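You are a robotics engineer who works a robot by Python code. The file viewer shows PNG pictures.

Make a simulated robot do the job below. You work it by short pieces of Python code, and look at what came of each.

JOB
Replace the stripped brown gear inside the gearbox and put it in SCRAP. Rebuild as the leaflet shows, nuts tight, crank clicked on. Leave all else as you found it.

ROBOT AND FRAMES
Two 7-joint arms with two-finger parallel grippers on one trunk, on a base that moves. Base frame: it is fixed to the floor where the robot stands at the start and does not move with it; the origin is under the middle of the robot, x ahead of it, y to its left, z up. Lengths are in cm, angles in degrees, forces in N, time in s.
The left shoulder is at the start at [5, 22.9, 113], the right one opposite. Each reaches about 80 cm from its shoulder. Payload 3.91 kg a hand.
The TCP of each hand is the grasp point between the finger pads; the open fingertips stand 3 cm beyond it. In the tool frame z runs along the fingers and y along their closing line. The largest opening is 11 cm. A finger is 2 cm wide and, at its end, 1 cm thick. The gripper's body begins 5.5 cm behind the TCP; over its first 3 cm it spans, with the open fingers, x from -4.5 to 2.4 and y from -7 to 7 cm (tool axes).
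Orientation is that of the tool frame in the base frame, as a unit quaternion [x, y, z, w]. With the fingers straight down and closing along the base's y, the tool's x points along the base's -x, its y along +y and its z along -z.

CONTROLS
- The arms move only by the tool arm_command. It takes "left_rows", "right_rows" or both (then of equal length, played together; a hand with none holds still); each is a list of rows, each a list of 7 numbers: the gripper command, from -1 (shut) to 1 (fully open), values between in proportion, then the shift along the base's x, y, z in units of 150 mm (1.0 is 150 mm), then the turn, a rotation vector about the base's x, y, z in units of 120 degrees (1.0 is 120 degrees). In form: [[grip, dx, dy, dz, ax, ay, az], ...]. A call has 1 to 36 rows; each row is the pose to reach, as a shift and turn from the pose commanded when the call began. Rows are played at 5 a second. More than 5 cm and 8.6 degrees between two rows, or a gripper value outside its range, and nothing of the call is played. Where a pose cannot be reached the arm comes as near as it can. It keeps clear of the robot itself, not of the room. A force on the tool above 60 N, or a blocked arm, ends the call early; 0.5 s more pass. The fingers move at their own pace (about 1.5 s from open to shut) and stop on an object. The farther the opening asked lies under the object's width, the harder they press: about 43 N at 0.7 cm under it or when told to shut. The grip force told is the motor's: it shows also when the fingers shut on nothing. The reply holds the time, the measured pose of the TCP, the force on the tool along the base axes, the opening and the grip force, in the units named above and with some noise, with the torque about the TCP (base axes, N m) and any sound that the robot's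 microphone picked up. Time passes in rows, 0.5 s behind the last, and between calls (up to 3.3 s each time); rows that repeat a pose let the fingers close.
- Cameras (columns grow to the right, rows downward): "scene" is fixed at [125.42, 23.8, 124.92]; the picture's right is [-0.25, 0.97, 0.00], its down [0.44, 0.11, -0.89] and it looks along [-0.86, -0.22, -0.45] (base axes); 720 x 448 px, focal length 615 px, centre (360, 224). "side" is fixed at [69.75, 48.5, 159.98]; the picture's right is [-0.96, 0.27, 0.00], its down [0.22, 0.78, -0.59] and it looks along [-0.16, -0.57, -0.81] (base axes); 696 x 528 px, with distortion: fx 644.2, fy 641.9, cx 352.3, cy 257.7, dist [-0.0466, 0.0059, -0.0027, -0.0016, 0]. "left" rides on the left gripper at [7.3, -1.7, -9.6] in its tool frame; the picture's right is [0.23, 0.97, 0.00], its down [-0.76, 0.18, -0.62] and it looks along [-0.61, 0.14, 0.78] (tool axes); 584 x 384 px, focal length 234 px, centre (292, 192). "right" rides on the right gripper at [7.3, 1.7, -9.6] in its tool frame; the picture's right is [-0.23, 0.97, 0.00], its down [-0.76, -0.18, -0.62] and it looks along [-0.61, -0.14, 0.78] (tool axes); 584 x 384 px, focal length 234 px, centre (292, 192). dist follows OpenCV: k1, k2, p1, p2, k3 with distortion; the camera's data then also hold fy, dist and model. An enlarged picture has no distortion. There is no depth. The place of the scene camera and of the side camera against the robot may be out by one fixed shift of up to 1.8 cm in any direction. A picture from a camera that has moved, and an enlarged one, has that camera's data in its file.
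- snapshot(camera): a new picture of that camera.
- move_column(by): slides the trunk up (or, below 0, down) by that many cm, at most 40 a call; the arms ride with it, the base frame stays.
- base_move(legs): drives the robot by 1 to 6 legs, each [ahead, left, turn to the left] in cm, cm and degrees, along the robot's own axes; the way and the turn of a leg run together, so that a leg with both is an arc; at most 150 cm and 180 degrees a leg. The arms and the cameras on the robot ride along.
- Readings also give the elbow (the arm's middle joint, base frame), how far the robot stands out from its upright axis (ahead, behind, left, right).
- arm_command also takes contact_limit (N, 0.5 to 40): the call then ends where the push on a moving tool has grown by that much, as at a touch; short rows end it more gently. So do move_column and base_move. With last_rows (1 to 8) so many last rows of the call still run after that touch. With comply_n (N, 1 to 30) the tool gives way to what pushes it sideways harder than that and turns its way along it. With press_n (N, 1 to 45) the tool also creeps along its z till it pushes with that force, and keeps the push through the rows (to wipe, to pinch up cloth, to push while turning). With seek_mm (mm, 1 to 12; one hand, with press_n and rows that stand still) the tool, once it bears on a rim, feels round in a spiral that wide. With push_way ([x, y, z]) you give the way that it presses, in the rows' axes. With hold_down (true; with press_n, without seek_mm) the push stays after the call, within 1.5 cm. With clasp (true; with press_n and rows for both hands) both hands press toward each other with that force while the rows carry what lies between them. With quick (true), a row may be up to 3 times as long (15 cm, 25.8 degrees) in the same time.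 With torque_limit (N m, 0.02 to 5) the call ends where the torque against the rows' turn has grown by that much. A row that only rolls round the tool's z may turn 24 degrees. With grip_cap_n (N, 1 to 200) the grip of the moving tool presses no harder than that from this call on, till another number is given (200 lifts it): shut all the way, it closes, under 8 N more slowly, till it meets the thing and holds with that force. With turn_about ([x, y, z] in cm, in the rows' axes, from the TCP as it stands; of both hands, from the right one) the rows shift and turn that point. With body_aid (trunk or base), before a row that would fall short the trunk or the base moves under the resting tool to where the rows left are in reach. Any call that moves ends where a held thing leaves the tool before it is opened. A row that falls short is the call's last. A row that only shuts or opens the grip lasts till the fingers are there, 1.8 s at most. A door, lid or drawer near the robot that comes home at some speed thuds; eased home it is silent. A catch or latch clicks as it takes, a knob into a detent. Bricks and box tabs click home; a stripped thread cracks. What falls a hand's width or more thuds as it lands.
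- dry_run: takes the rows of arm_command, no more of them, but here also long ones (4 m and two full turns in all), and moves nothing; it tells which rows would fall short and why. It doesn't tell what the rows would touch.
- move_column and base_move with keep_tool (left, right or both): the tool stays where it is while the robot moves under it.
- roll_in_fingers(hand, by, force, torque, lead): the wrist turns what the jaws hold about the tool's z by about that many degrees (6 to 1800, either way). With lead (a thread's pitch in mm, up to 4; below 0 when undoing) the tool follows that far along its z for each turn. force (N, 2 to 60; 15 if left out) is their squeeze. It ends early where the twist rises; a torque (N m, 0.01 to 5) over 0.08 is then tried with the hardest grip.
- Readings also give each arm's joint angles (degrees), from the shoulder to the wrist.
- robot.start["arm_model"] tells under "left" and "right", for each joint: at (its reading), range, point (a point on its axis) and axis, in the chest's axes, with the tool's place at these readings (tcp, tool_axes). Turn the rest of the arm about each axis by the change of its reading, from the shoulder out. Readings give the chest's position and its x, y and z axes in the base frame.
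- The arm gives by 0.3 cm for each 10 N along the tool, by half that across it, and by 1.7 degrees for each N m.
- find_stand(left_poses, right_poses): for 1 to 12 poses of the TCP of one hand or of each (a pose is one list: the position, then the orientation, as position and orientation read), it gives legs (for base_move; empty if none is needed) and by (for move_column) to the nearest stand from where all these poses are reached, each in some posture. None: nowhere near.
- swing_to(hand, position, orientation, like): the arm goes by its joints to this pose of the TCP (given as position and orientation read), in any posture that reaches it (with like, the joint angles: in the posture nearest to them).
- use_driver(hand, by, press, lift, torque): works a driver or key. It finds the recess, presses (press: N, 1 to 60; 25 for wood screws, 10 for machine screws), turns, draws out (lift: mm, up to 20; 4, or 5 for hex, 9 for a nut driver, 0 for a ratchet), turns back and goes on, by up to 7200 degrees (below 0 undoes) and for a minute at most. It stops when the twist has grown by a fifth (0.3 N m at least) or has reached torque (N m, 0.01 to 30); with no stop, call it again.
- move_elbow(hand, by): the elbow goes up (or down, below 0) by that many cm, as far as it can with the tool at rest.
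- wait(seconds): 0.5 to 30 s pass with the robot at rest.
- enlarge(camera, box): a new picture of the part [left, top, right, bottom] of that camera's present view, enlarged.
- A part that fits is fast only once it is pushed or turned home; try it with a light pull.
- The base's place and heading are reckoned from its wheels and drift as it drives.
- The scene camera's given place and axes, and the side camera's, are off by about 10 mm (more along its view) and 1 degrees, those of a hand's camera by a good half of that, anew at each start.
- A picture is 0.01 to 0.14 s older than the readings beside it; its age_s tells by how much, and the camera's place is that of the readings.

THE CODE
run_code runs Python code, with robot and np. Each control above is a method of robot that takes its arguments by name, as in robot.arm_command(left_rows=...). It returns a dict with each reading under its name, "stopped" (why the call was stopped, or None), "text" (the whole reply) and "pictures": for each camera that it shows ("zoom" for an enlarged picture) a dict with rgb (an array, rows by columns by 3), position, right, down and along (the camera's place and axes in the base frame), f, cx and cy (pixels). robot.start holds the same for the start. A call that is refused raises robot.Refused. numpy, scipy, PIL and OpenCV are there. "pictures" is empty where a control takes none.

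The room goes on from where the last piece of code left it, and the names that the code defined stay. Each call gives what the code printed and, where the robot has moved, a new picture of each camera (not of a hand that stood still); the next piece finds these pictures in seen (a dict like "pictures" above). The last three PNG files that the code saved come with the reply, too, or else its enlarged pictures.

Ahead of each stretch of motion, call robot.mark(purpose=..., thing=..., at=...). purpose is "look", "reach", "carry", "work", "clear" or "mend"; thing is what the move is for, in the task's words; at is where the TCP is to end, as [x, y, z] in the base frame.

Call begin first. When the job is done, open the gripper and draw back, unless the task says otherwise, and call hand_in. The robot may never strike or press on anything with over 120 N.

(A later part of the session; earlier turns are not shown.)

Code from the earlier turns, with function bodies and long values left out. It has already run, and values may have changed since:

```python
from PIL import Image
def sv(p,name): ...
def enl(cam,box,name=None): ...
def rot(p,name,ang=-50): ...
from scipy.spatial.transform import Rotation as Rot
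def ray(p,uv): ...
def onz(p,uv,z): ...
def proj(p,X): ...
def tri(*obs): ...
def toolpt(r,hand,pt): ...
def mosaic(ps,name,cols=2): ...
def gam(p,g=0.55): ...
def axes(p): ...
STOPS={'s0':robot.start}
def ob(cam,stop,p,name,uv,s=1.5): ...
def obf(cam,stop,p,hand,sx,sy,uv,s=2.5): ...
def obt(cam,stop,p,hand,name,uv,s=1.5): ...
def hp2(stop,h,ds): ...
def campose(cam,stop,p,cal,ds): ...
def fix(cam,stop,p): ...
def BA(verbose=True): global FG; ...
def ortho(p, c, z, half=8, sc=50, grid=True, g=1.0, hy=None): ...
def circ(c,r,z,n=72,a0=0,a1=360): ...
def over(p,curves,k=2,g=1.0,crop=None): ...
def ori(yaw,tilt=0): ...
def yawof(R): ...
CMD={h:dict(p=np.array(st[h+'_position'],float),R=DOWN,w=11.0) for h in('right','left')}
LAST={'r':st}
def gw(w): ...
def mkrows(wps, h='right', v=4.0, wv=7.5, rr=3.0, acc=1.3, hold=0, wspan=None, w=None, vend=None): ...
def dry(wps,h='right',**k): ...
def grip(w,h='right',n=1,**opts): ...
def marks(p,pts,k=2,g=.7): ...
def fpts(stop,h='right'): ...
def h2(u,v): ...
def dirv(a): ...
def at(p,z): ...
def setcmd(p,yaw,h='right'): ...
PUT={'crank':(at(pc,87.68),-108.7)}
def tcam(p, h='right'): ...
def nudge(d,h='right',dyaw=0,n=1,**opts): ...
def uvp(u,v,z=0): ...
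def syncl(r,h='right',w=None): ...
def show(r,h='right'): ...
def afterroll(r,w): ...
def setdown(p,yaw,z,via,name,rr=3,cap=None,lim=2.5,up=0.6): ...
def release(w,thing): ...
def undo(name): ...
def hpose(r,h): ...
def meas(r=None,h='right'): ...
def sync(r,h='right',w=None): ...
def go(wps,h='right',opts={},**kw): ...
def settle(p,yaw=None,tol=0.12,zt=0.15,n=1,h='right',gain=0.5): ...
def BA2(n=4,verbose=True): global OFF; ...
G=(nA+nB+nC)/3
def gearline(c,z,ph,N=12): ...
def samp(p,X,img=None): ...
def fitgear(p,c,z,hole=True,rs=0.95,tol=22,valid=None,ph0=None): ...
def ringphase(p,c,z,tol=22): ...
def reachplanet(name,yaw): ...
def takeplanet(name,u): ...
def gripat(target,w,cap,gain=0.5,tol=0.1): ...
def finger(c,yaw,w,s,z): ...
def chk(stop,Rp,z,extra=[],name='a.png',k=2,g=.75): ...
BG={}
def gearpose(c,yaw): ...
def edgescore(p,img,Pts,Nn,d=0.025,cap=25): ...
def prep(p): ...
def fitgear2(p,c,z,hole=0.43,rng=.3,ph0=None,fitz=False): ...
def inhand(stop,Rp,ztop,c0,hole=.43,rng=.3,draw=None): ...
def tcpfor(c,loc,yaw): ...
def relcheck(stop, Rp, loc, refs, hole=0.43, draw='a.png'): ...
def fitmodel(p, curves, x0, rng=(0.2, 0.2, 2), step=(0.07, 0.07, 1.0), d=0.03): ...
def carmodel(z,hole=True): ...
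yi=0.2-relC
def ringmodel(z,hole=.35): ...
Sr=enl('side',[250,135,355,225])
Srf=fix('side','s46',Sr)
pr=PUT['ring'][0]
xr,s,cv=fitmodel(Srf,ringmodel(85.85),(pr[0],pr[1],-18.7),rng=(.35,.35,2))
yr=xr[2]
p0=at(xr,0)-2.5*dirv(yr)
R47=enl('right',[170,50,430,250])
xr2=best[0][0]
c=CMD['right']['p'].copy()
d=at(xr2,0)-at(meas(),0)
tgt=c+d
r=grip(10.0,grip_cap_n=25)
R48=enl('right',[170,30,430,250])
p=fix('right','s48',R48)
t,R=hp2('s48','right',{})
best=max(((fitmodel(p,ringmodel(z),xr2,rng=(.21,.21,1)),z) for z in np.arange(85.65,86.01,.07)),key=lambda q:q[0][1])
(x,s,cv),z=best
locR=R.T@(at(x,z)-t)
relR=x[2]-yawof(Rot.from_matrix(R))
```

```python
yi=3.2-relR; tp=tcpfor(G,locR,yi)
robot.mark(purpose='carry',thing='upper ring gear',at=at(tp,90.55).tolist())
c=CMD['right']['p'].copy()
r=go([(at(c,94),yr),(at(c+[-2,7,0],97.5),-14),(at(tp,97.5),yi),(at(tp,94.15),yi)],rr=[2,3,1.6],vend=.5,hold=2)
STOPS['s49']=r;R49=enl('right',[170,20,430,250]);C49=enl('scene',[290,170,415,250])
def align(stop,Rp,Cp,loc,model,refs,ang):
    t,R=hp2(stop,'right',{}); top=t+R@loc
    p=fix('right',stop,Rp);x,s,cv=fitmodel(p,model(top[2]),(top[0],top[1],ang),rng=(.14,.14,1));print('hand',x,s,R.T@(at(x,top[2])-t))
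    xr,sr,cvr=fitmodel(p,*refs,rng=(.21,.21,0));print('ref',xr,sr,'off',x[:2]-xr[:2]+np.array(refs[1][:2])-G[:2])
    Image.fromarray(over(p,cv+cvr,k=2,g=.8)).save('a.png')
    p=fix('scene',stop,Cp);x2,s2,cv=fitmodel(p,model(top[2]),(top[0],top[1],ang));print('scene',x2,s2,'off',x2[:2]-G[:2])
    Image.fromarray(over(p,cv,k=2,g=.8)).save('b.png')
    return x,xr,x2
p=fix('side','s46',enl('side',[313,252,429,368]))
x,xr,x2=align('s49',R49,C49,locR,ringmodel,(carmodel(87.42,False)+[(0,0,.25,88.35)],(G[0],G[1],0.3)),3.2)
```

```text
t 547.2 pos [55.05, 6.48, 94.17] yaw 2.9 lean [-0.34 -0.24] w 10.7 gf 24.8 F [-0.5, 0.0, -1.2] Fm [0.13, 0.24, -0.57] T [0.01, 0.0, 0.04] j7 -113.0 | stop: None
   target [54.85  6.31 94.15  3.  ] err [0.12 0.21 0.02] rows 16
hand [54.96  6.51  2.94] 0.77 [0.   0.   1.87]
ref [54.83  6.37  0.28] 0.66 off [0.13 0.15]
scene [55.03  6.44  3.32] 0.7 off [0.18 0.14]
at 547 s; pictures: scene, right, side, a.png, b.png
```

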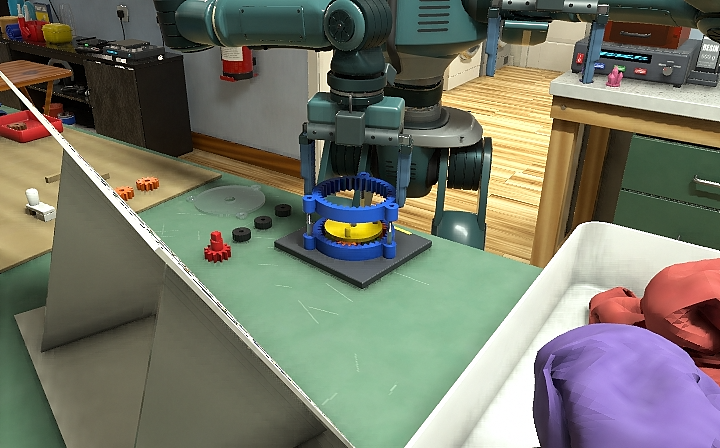

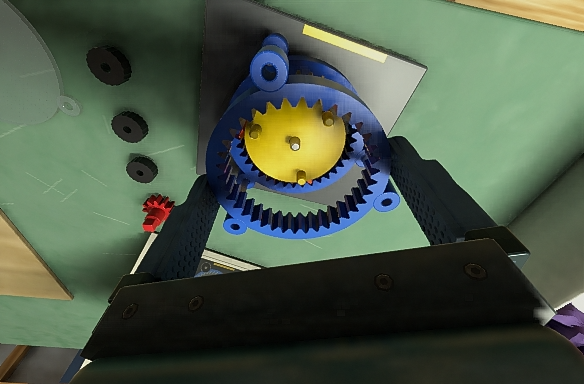

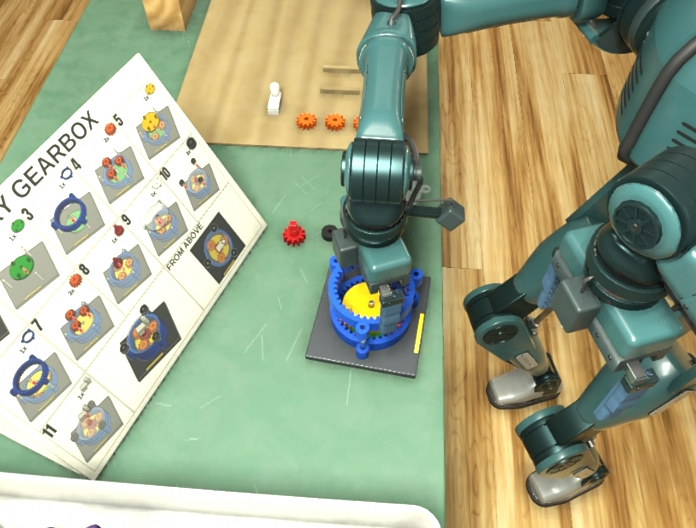

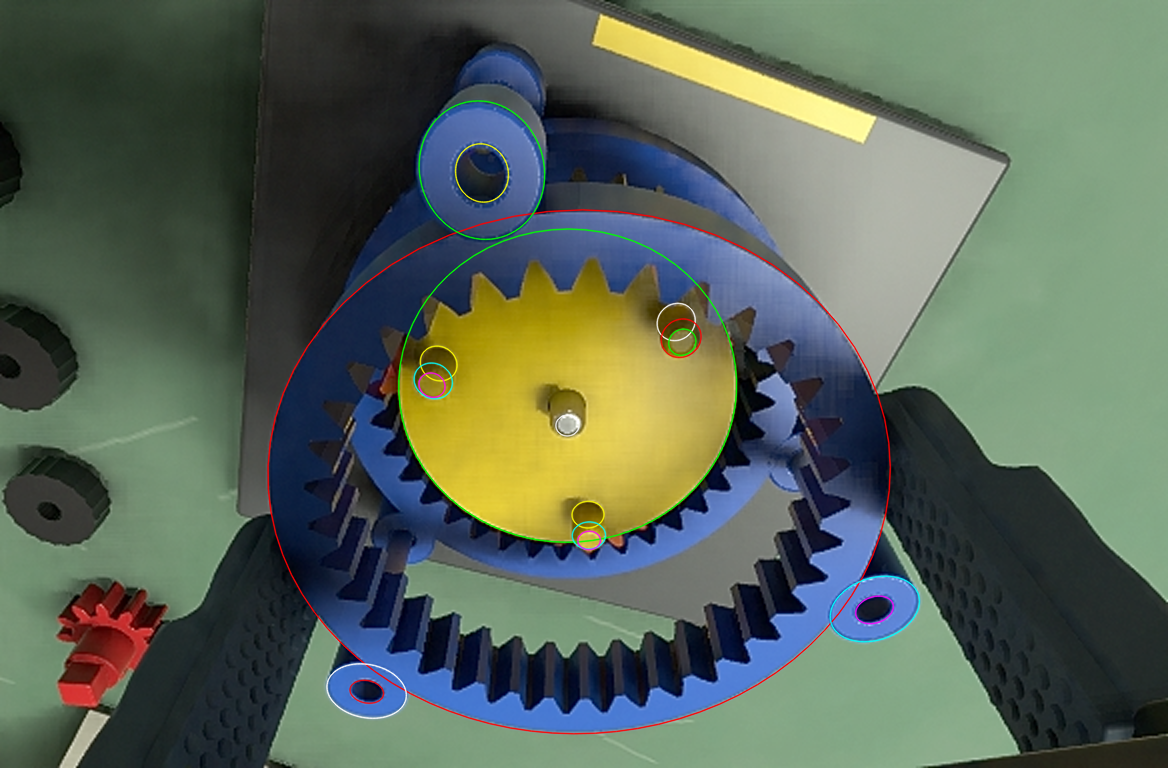

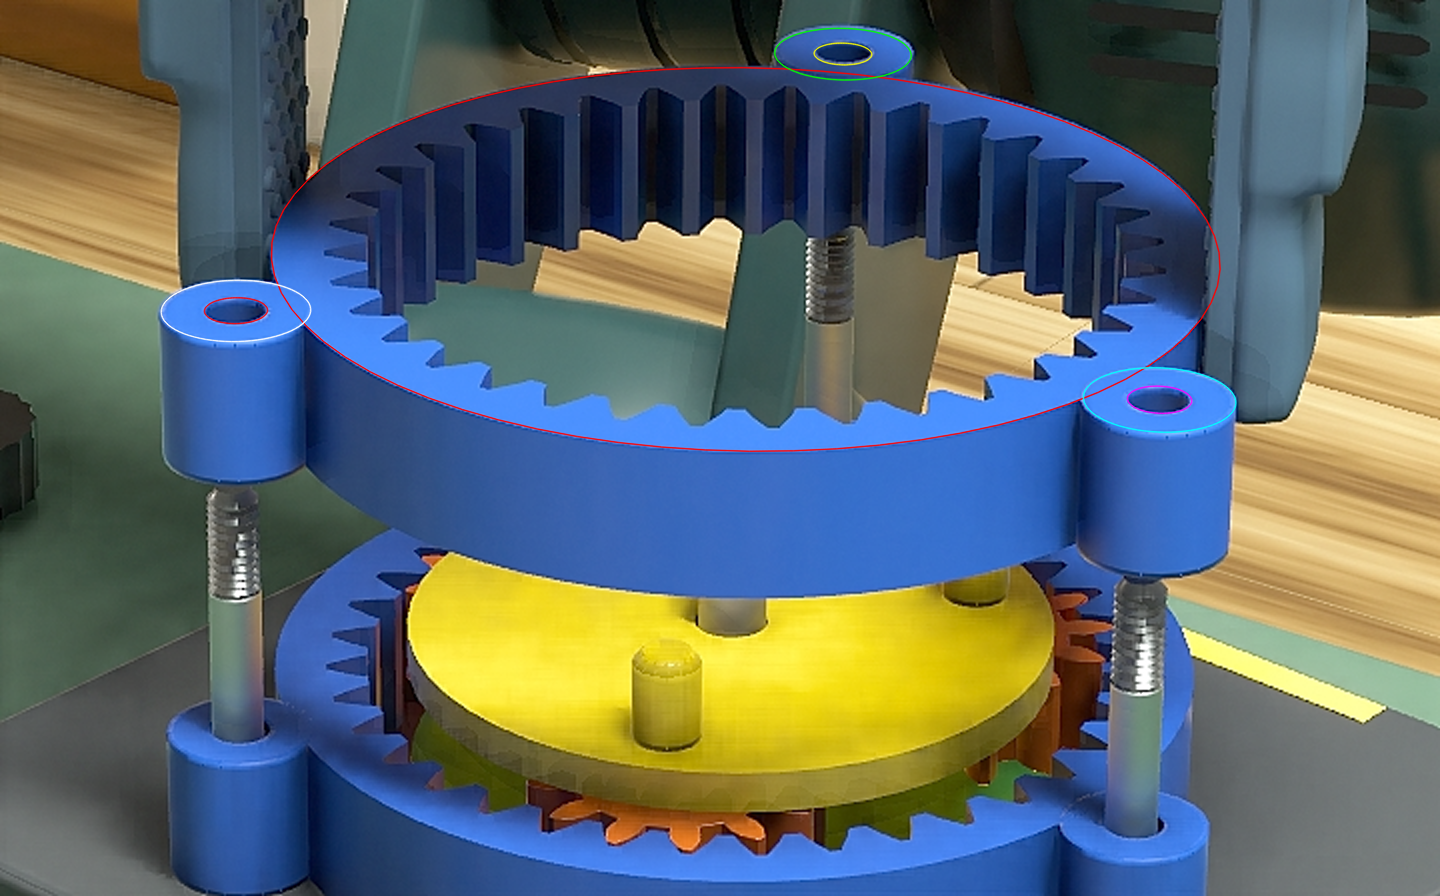

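```python
c=CMD['right']['p'].copy()+[-0.10,-0.09,0]
r=go([(at(c,94.05),yi),(at(c,90.2),yi)],v=.22,acc=.22,rr=.03,opts=dict(contact_limit=4))
STOPS['s50']=r;R50=enl('right',[170,20,430,250],'a.png');C50=enl('scene',[290,175,415,255],'b.png')
```

```text
t 551.7 pos [54.85, 6.27, 90.5] yaw 3.0 lean [-0.22 -0.23] w 10.7 gf 24.7 F [-0.4, -0.9, 0.7] Fm None T [0.01, -0.03, 0.02] j7 -113.1 | stop: stopped in row 19 (right hand): the force on the tool changed by as much as was asked; the commanded pose now lies on the row's line, as far along as the tool got
   target [54.79  6.29 90.2   3.  ] err [-0.02  0.02  0.3 ] rows 19
at 552 s; pictures: scene, right, side, a.png, b.png
```

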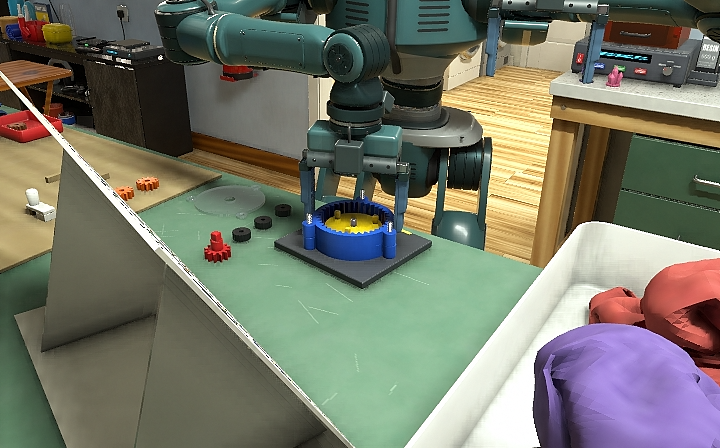

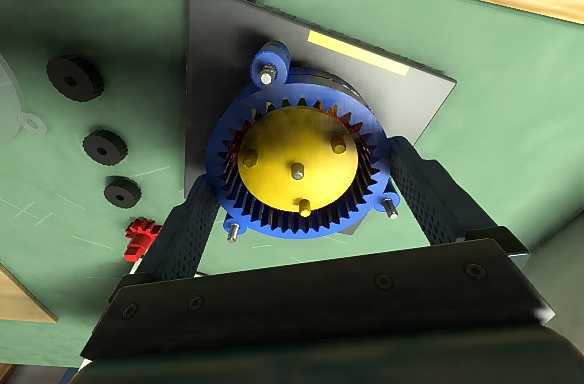

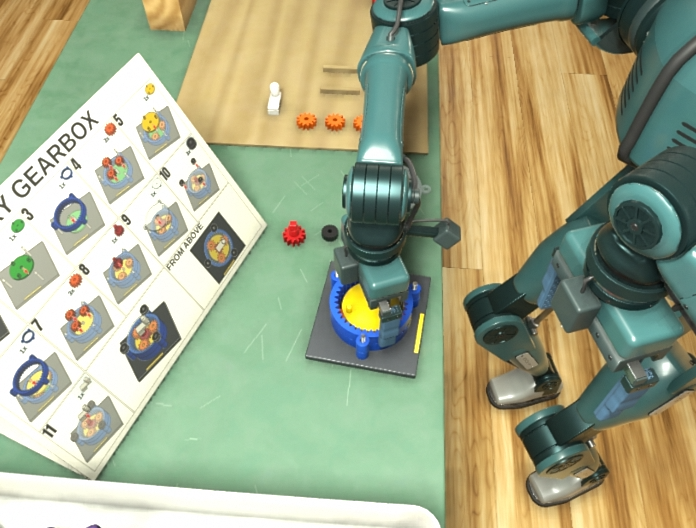

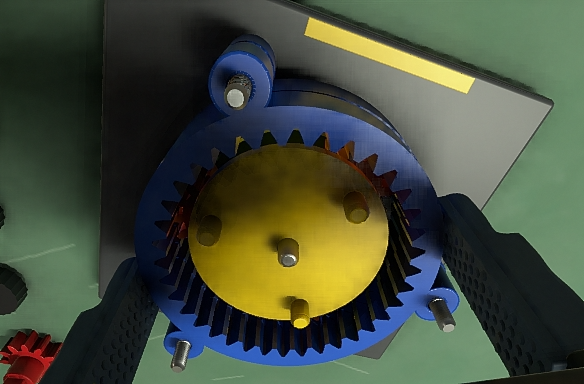

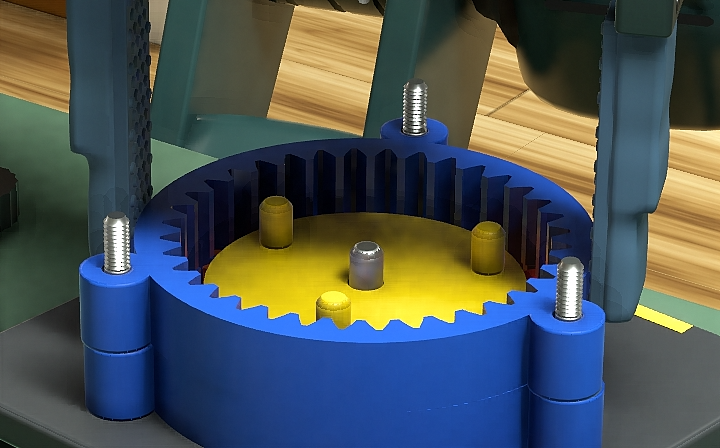

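```python
release(11,'upper ring gear')
c=CMD['right']['p'].copy()
r=go([(at(c-1.0*dirv(yi),92.2),yi)],v=.6,acc=.5,vend=.6,opts=dict(contact_limit=4))
assert not r['stopped']
def toplanet(n,wspan=(.25,.6)):
    c0,ph=BG[n]; y=ph-45
    robot.mark(purpose='reach',thing='upper planet gear',at=at(c0,88.1).tolist())
    c=CMD['right']['p'].copy();y0=CMD['right']['yaw']
    r=go([(at(c,97),y0),(at(c0,94.5),y),(at(c0,89.3),y)],rr=[2,2.5],vend=.6,hold=1,w=4.3,wspan=wspan,opts=dict(grip_cap_n=200))
    k='p%d'%len(STOPS);STOPS[k]=r;Rp=enl('right',[220,100,380,220]);p=fix('right',k,Rp)
    g,z=max(((fitgear2(p,c0,z,rng=.24,ph0=ph),z) for z in(85.55,85.62,85.69,85.76)),key=lambda q:q[0][2]);print(g,g[0]-meas())
    Image.fromarray(over(p,[gearline(g[0],z,g[1])],k=2,g=.75)).save('a.png')
    return g
g=toplanet('pl1')
S51=enl('side',[313,252,429,368]);p=fix('side','s50',S51)
xc,s,cv=fitmodel(p,carmodel(87.42,False),(G[0],G[1],0.3),rng=(.07,.07,2));print('carrier',xc,s,'ring gap',ringphase(p,G,88.68))
xr,s,cvr=fitmodel(p,ringmodel(88.68),(G[0],G[1],3.2),rng=(.07,.07,1));print('ring',xr,s)
Image.fromarray(over(p,cv+cvr,k=2)).save('b.png')
```

```text
t 552.3 pos [54.85, 6.27, 90.5] yaw 3.0 lean [-0.22 -0.23] w 11.0 gf 0.1 F [0.6, -1.1, -0.3] Fm [-0.26, -0.26, 0.29] T [0.02, -0.02, -0.01] j7 -113.1 | stop: None
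t 553.5 pos [53.9, 6.19, 92.26] yaw 3.0 lean [-0.11 -0.23] w 11.0 gf 0.1 F [-0.2, 0.2, -0.3] Fm None T [-0.01, -0.02, -0.01] j7 -110.9 | stop: None
   target [53.77  6.26 92.2   3.  ] err [ 0.05 -0.03  0.06] rows 4
t 557.0 pos [54.67, -33.12, 89.26] yaw -18.5 lean [ 0.06 -0.36] w 4.27 gf 0.1 F [0.9, 0.0, 0.5] Fm None T [-0.02, -0.01, -0.02] j7 -132.6 | stop: None
   target [ 54.55 -33.06  89.3  -18.87] err [ 0.04 -0.02 -0.04] rows 17
(array([ 54.54, -33.02,  85.76]), np.float64(25.865271602836078), np.float64(0.73)) [-0.05  0.06 -3.5 ]
carrier [54.86  6.3   0.5 ] 0.74 ring gap [8.29 8.28 8.28]
ring [54.88  6.28  3.25] 0.8
at 557 s; pictures: scene, right, side, a.png, b.png
```

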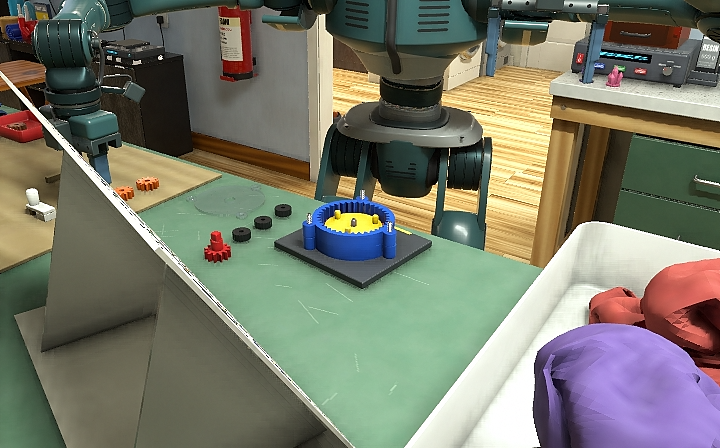

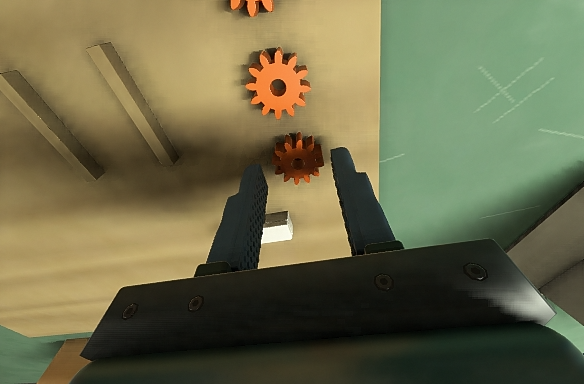

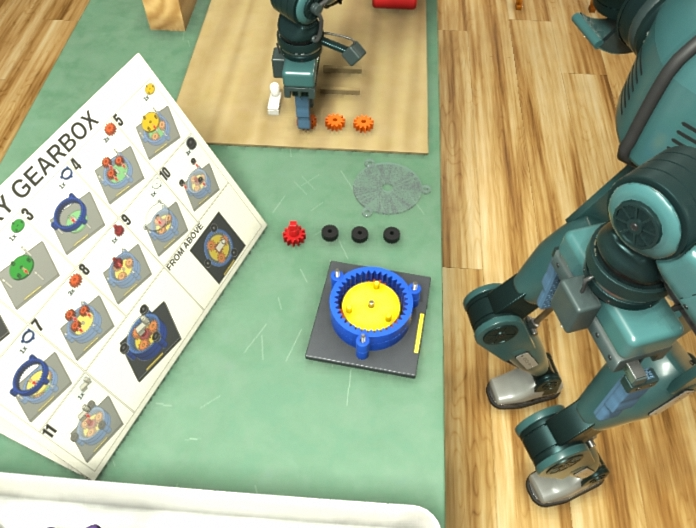

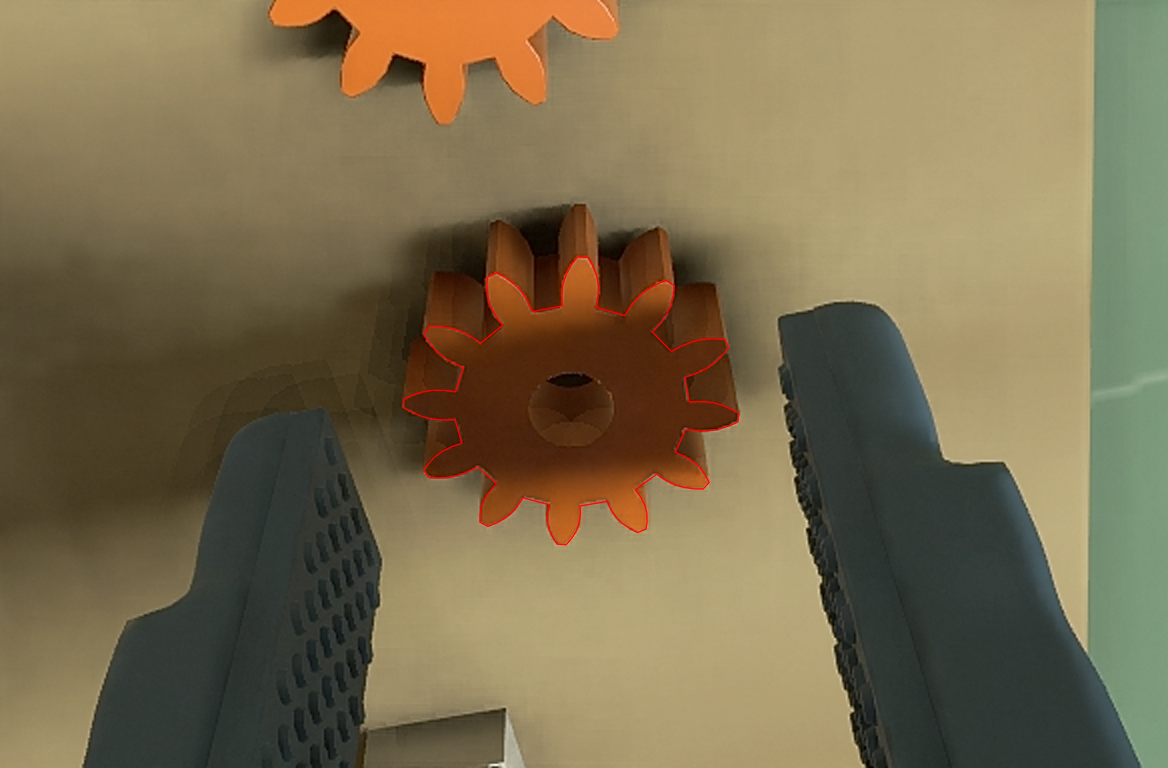

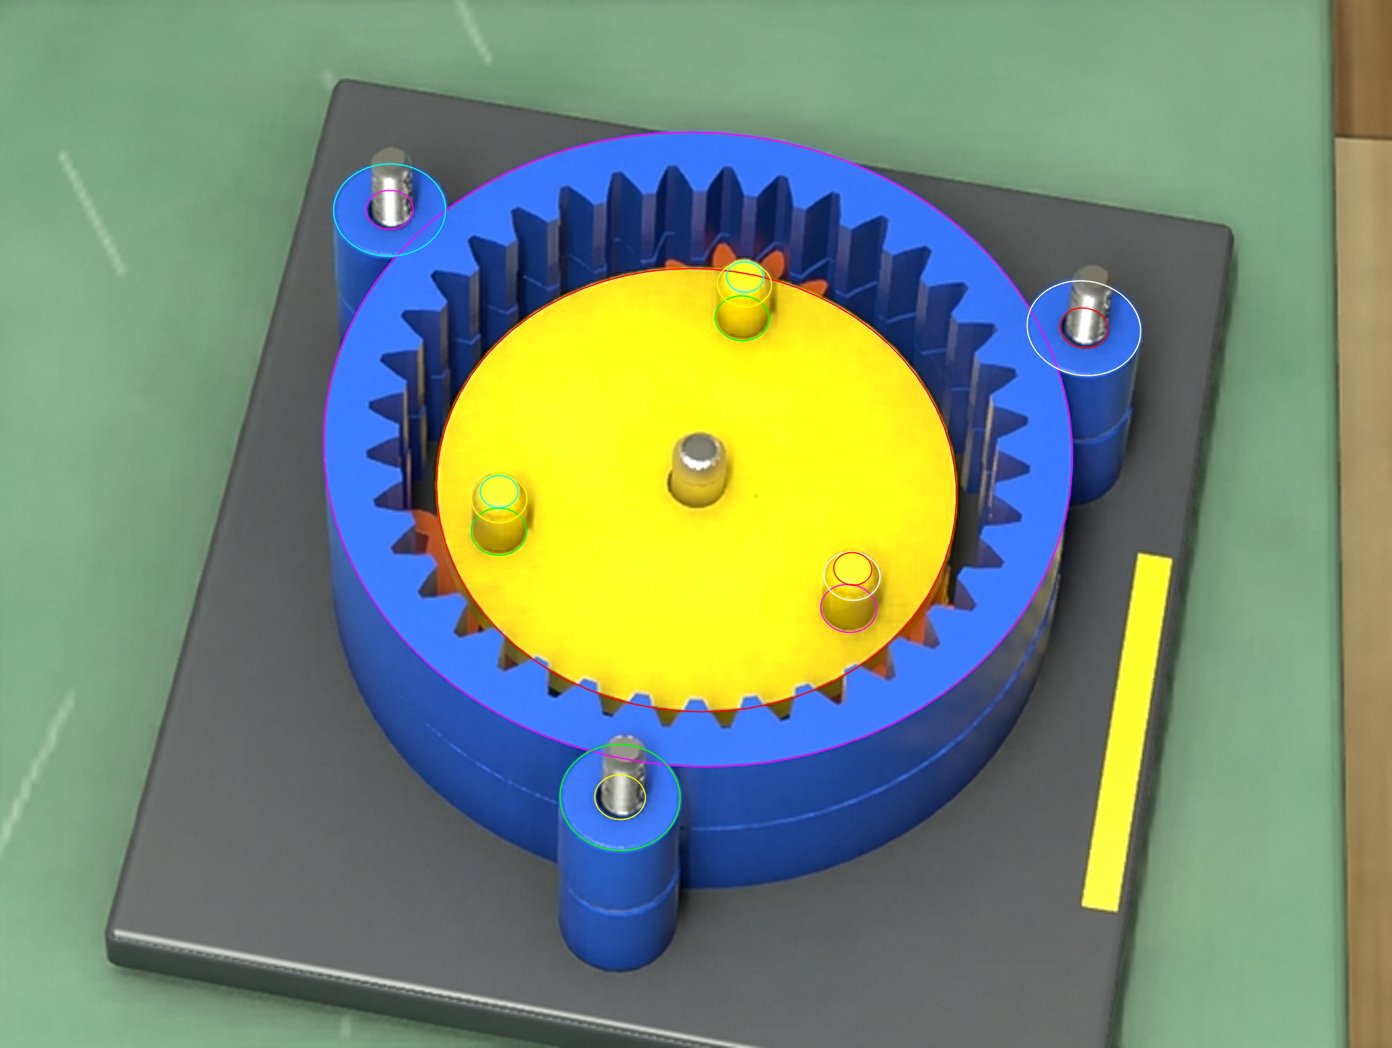

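```python
def pickplanet(g):
    y=CMD['right']['yaw']; d=at(g[0]-meas(),0); c=CMD['right']['p'].copy()
    r=go([(at(c+0.6*d,88.2),y)],v=.5,acc=.5,vend=.35)
    r=grip(2.3,grip_cap_n=20)
    k='p%d'%len(STOPS);STOPS[k]=r;Rp=enl('right',[220,100,380,220])
    assert 3.05<r['right_width']<3.45
    return inhand(k,Rp,85.7,g[0],rng=.24)
def upins(xc): return [at(xc,0)+3*dirv(xc[2]+a) for a in(0,120,240)]
def hoverplanet(loc,rel,pin,phi):
    yi=(phi-rel+5)%30-5; tp=tcpfor(pin,loc,yi); zh=88.68+1.2+0.4+loc[2]
    robot.mark(purpose='carry',thing='upper planet gear',at=at(tp,91.75).tolist())
    c=CMD['right']['p'].copy();y0=CMD['right']['yaw']
    r=go([(at(c,95),y0),(at(tp,97.5),yi),(at(tp,zh),yi)],rr=[3,1.8],vend=.5,hold=2)
    return yi
def measureplanet(loc,pin,phi):
    r=LAST['r'];k='p%d'%len(STOPS);STOPS[k]=r
    Rp=enl('right',[190,40,410,240]);Cp=enl('scene',[300,175,410,245])
    p=fix('right',k,Rp);t,R=hp2(k,'right',{});top=t+R@loc
    g=fitgear2(p,top,top[2],rng=.12,ph0=phi)
    m=ringmodel(88.68)[:1]+[(*(6*dirv(a))[:2],r_,z) for a in(180,60,-60) for r_,z in((.83,88.68),)]
    xq,sq,cvr=fitmodel(p,m,xr,rng=(.21,.21,0)); e=at(xq-xr,0)
    p2=dict(p);p2['position']=p['position']-e
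    pc_=fix('scene',k,Cp);g2=fitgear2(pc_,g[0]-e,top[2],rng=.18,ph0=phi)
    X,err=tri((p2,proj(p,g[0])),(pc_,proj(pc_,g2[0])))
    print('hand',g,'ref',e,sq,'scene',g2,'\n stereo',X,err,'assumed z',round(top[2],2),'OFF PIN',(X-pin)[:2],'phase err',round(g[1]-phi,1),round(g2[1]-phi,1))
    Image.fromarray(over(p,[gearline(g[0],top[2],g[1])]+cvr,k=2,g=.75)).save('a.png')
    Image.fromarray(over(pc_,[gearline(X,X[2],g2[1]),circ(pin,.27,88.52)],k=2,g=.9)).save('b.png')
    return X
loc,rel=pickplanet(g)
phi=(24.9-2*xc[2])%30; pin=upins(xc)[0]
yi=hoverplanet(loc,rel,pin,phi)
X=measureplanet(loc,pin,phi)
```

```text
t 557.9 pos [54.63, -33.07, 88.25] yaw -18.5 lean [ 0.06 -0.36] w 4.27 gf 0.1 F [0.0, 0.8, -0.3] Fm None T [0.02, 0.01, 0.01] j7 -132.6 | stop: None
   target [ 54.54 -33.03  88.2  -18.87] err [ 0.01 -0.    0.05] rows 3
t 559.0 pos [54.63, -33.06, 88.25] yaw -18.5 lean [ 0.06 -0.36] w 3.23 gf 17.1 F [-0.3, 0.4, -0.9] Fm [0.24, 0.22, 0.2] T [0.06, 0.01, 0.04] j7 -132.5 | stop: None
in hand [-0.03 -0.02  2.55] phase rel 14.55 score 0.71
t 562.9 pos [57.89, 6.39, 92.83] yaw 9.4 lean [0. 0.] w 3.23 gf 17.2 F [0.1, 0.0, 0.6] Fm [0.43, -0.04, 0.18] T [-0.01, -0.03, 0.05] j7 -125.7 | stop: None
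   target [57.84  6.35 92.83  9.35] err [-0.03  0.08 -0.  ] rows 19
hand (array([57.83,  6.41, 90.28]), np.float64(24.167784096952516), np.float64(0.78)) ref [-0.07  0.06  0.  ] 0.51 scene (array([57.68,  6.33, 90.28]), np.float64(24.89007594444172), np.float64(0.84)) 
 stereo [57.84  6.36 90.36] [0.01, 0.01] assumed z 90.28 OFF PIN [-0.02  0.03] phase err 0.3 1.0
at 563 s; pictures: scene, right, side, a.png, b.png
```

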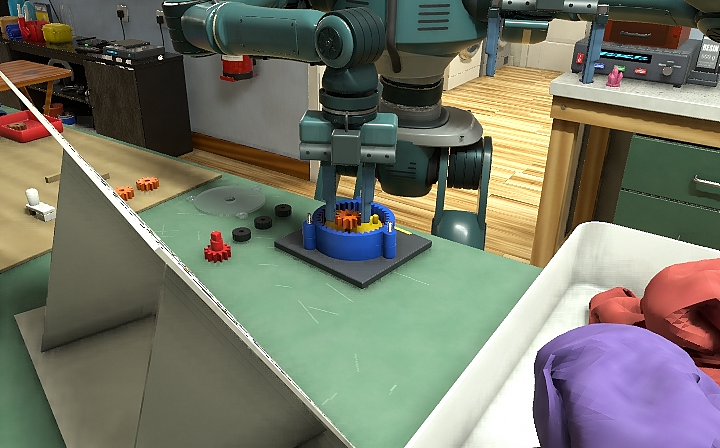

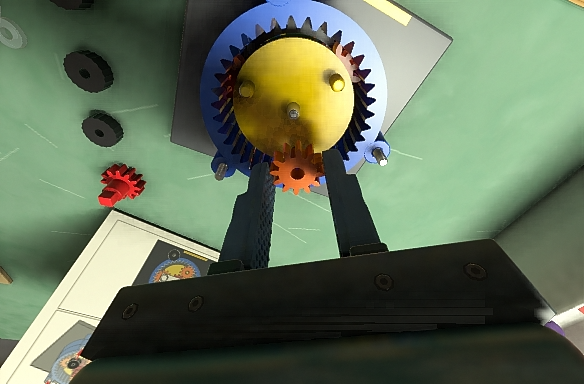

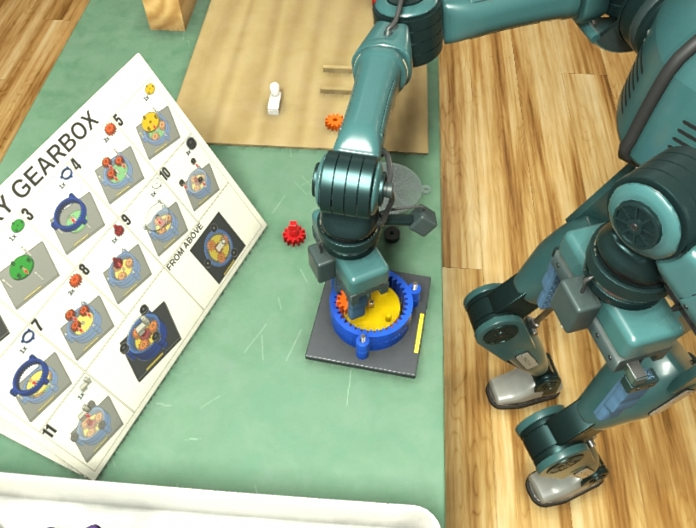

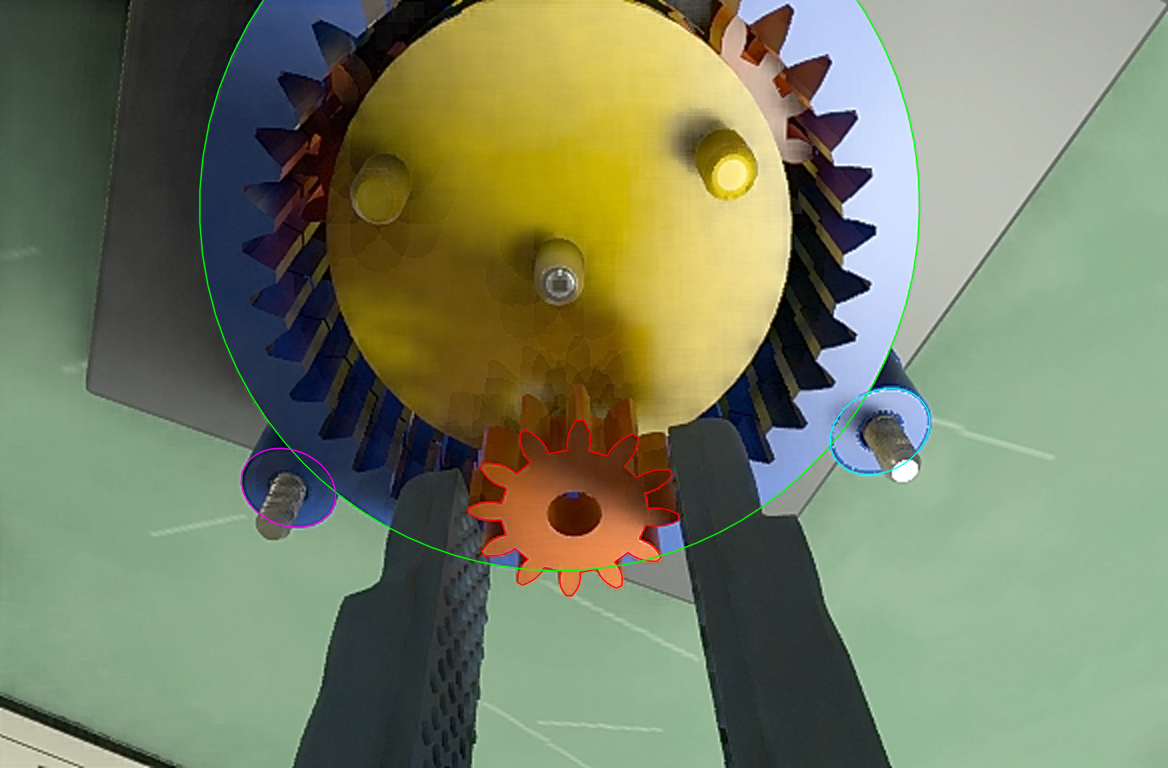

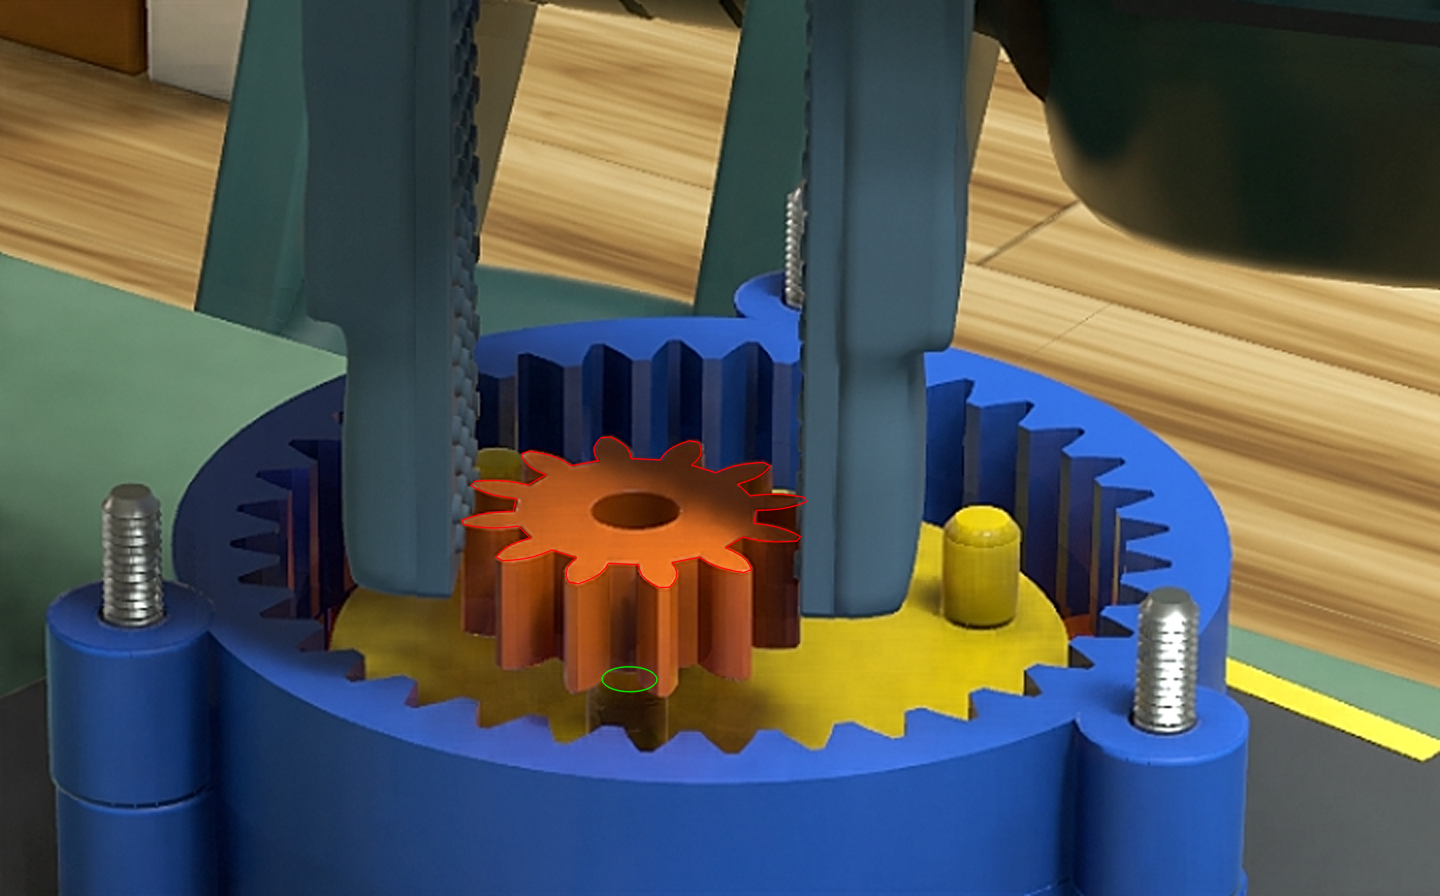

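```python
def insertplanet(X,pin,yi):
    c=CMD['right']['p'].copy(); d=at(pin-X,0); d=d*0.65 if np.linalg.norm(d)>.05 else 0*d
    dz=c[2]-meas()[2]
    r=go([(at(c+d,c[2]-.12),yi),(at(c+d,91.74+dz),yi)],v=.2,acc=.2,rr=.03,opts=dict(contact_limit=3),k=0)
    return r
r=insertplanet(X,pin,yi)
Ca=enl('scene',[300,175,410,245])
if meas()[2]<91.9:
    release(3.9,'upper planet gear')
Cb=enl('scene',[300,175,410,245]);Rb=enl('right',[210,80,390,220],'a.png');mosaic([Ca,Cb],'b.png')
```

```text
t 564.5 pos [58.04, 6.26, 91.7] yaw 9.4 lean [0. 0.] w 3.23 gf 16.9 F [-0.5, 0.3, -0.3] Fm None T [-0.03, 0.01, -0.05] j7 -125.8 | stop: None
   target [57.83  6.38 91.74  9.35] err [ 0.13 -0.08 -0.04] rows 6
t 565.1 pos [57.95, 6.45, 91.81] yaw 9.4 lean [0. 0.] w 3.98 gf 0.0 F [0.1, -0.9, -0.3] Fm [-0.1, 0.3, 0.16] T [0.0, -0.01, -0.01] j7 -125.8 | stop: None
at 565 s; pictures: scene, right, side, a.png, b.png
```

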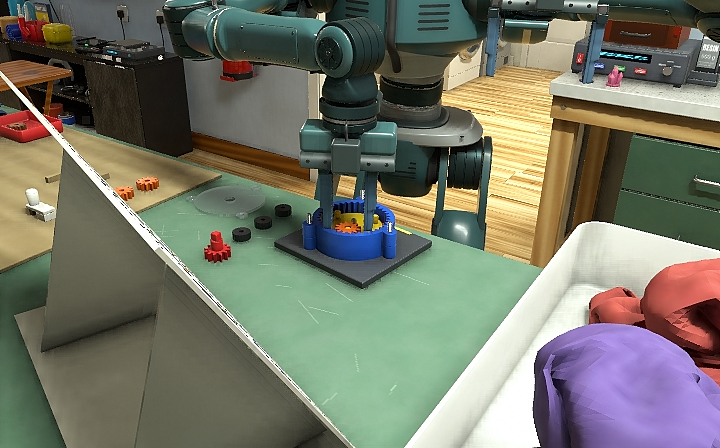

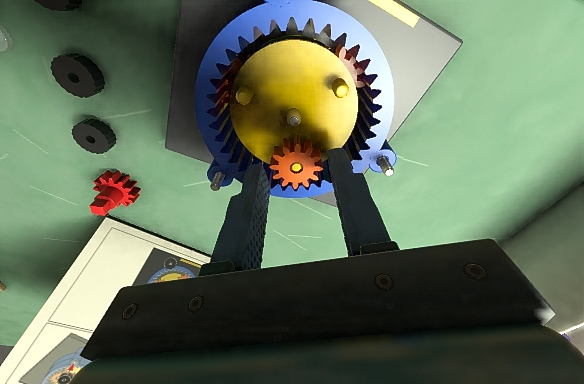

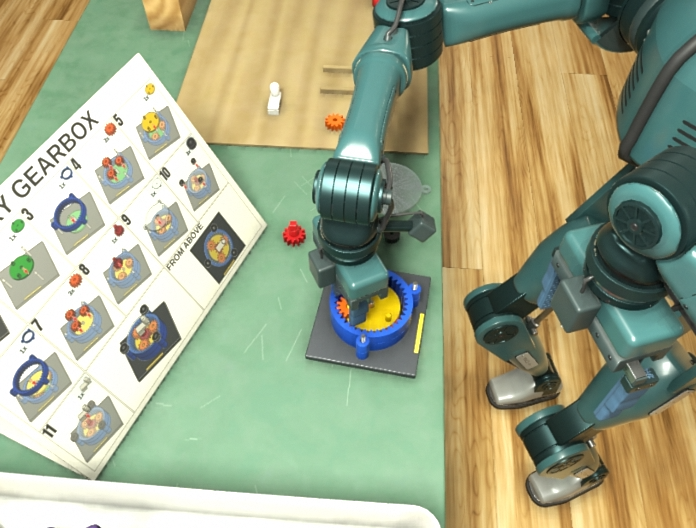

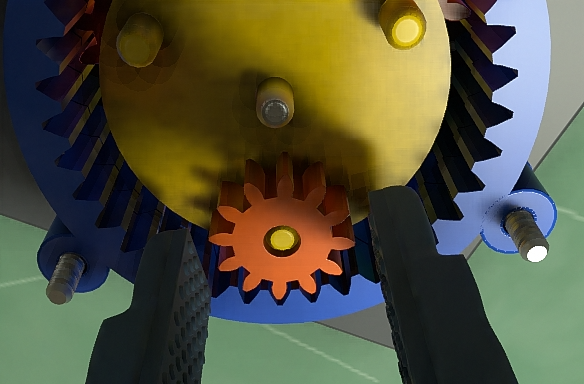

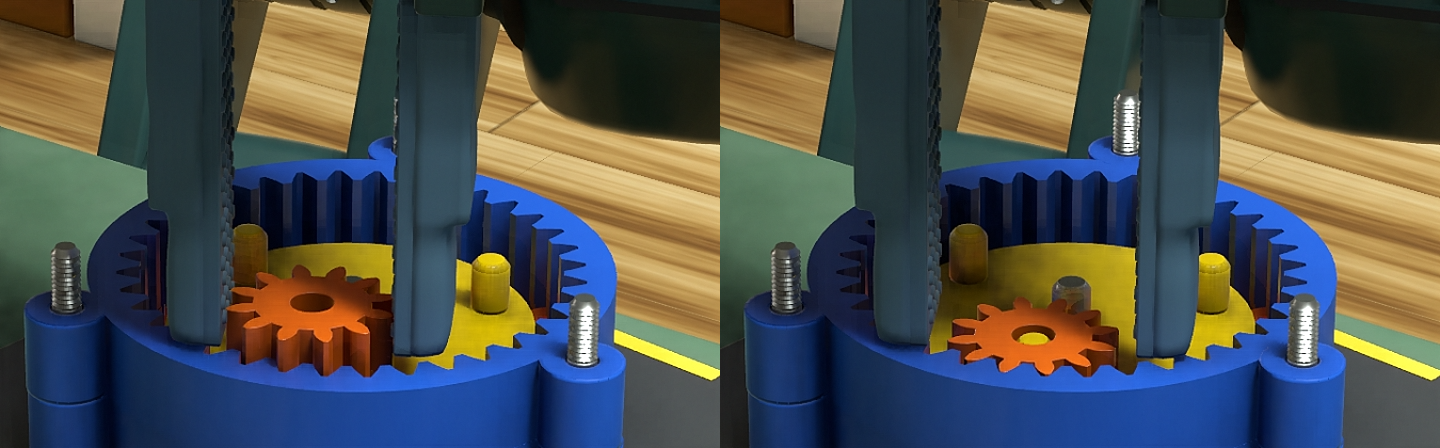

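```python
def remeasure(done):
    global xc
    Sx=enl('side',[313,252,429,368]);p=fix('side','s50',Sx)
    m=[(0,0,3.8,87.42)]
    for i,a in enumerate((0,120,240)):
        q=(3*dirv(a))[:2]
        m+=[(*q,.27,88.52)] if i in done else [(*q,.4,87.42),(*q,.4,88.32),(*q,.27,88.52)]
    xc,s,cv=fitmodel(p,m,xc,rng=(.07,.07,2));print('carrier',xc,s);out=[]
    for i in done:
        c,ph,s=fitgear(p,upins(xc)[i],88.63);d=c-G;th=np.degrees(np.arctan2(d[1],d[0]));print(i,c,ph,s,np.hypot(*d[:2]),th);cv.append(gearline(c,88.63,ph));out.append((c,ph))
    Image.fromarray(over(p,cv,k=2,crop=(130,40,610,440))).save('c.png')
    return out
g=toplanet('pl2',(0,.3))
remeasure([0])
loc,rel=pickplanet(g)
phi=(24.9-2*xc[2])%30; pin=upins(xc)[1]
yi=hoverplanet(loc,rel,pin,phi)
X=measureplanet(loc,pin,phi)
```

```text
t 568.7 pos [50.05, -31.63, 89.18] yaw -18.4 lean [ 0.08 -0.24] w 4.34 gf 0.0 F [0.9, -0.1, 0.1] Fm None T [0.01, 0.01, -0.01] j7 -126.4 | stop: None
   target [ 49.97 -31.58  89.3  -18.55] err [-0.   -0.01 -0.12] rows 17
(array([ 49.92, -31.55,  85.62]), np.float64(26.121781243700067), np.float64(0.71)) [-0.05  0.04 -3.56]
carrier [54.86  6.3   0.44] 0.77
0 [57.84  6.31 88.63] 24.572243323298135 0.7 2.9958588168642333 0.28747423830749647
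t 569.5 pos [50.03, -31.46, 88.15] yaw -18.4 lean [ 0.08 -0.24] w 4.34 gf 0.0 F [0.0, -0.4, -0.7] Fm None T [0.0, -0.01, 0.02] j7 -126.3 | stop: None
   target [ 49.94 -31.56  88.2  -18.55] err [ 0.01  0.14 -0.05] rows 3
t 570.6 pos [50.03, -31.45, 88.15] yaw -18.4 lean [ 0.08 -0.24] w 3.21 gf 16.8 F [0.9, 0.4, 0.6] Fm [-0.07, 0.02, 0.14] T [-0.02, 0.01, -0.02] j7 -126.3 | stop: None
in hand [ 0.05 -0.01  2.45] phase rel 14.68 score 0.71
t 574.7 pos [53.64, 8.94, 92.82] yaw 9.2 lean [ 0.04 -0.46] w 3.22 gf 21.3 F [-0.7, 0.1, -0.3] Fm [-0.03, 0.14, -0.48] T [0.01, 0.0, -0.06] j7 -115.9 | stop: None
   target [53.38  8.9  92.73  9.33] err [0.18 0.08 0.09] rows 20
hand (array([53.52,  8.95, 90.37]), np.float64(23.763769380421657), np.float64(0.81)) ref [0.08 0.13 0.  ] 0.47 scene (array([53.62,  8.87, 90.37]), np.float64(24.027476809148403), np.float64(0.89)) 
 stereo [53.48  8.83 90.31] [0.01, 0.01] assumed z 90.37 OFF PIN [ 0.14 -0.06] phase err -0.2 0.0
at 575 s; pictures: scene, right, side, c.png, a.png, b.png
```

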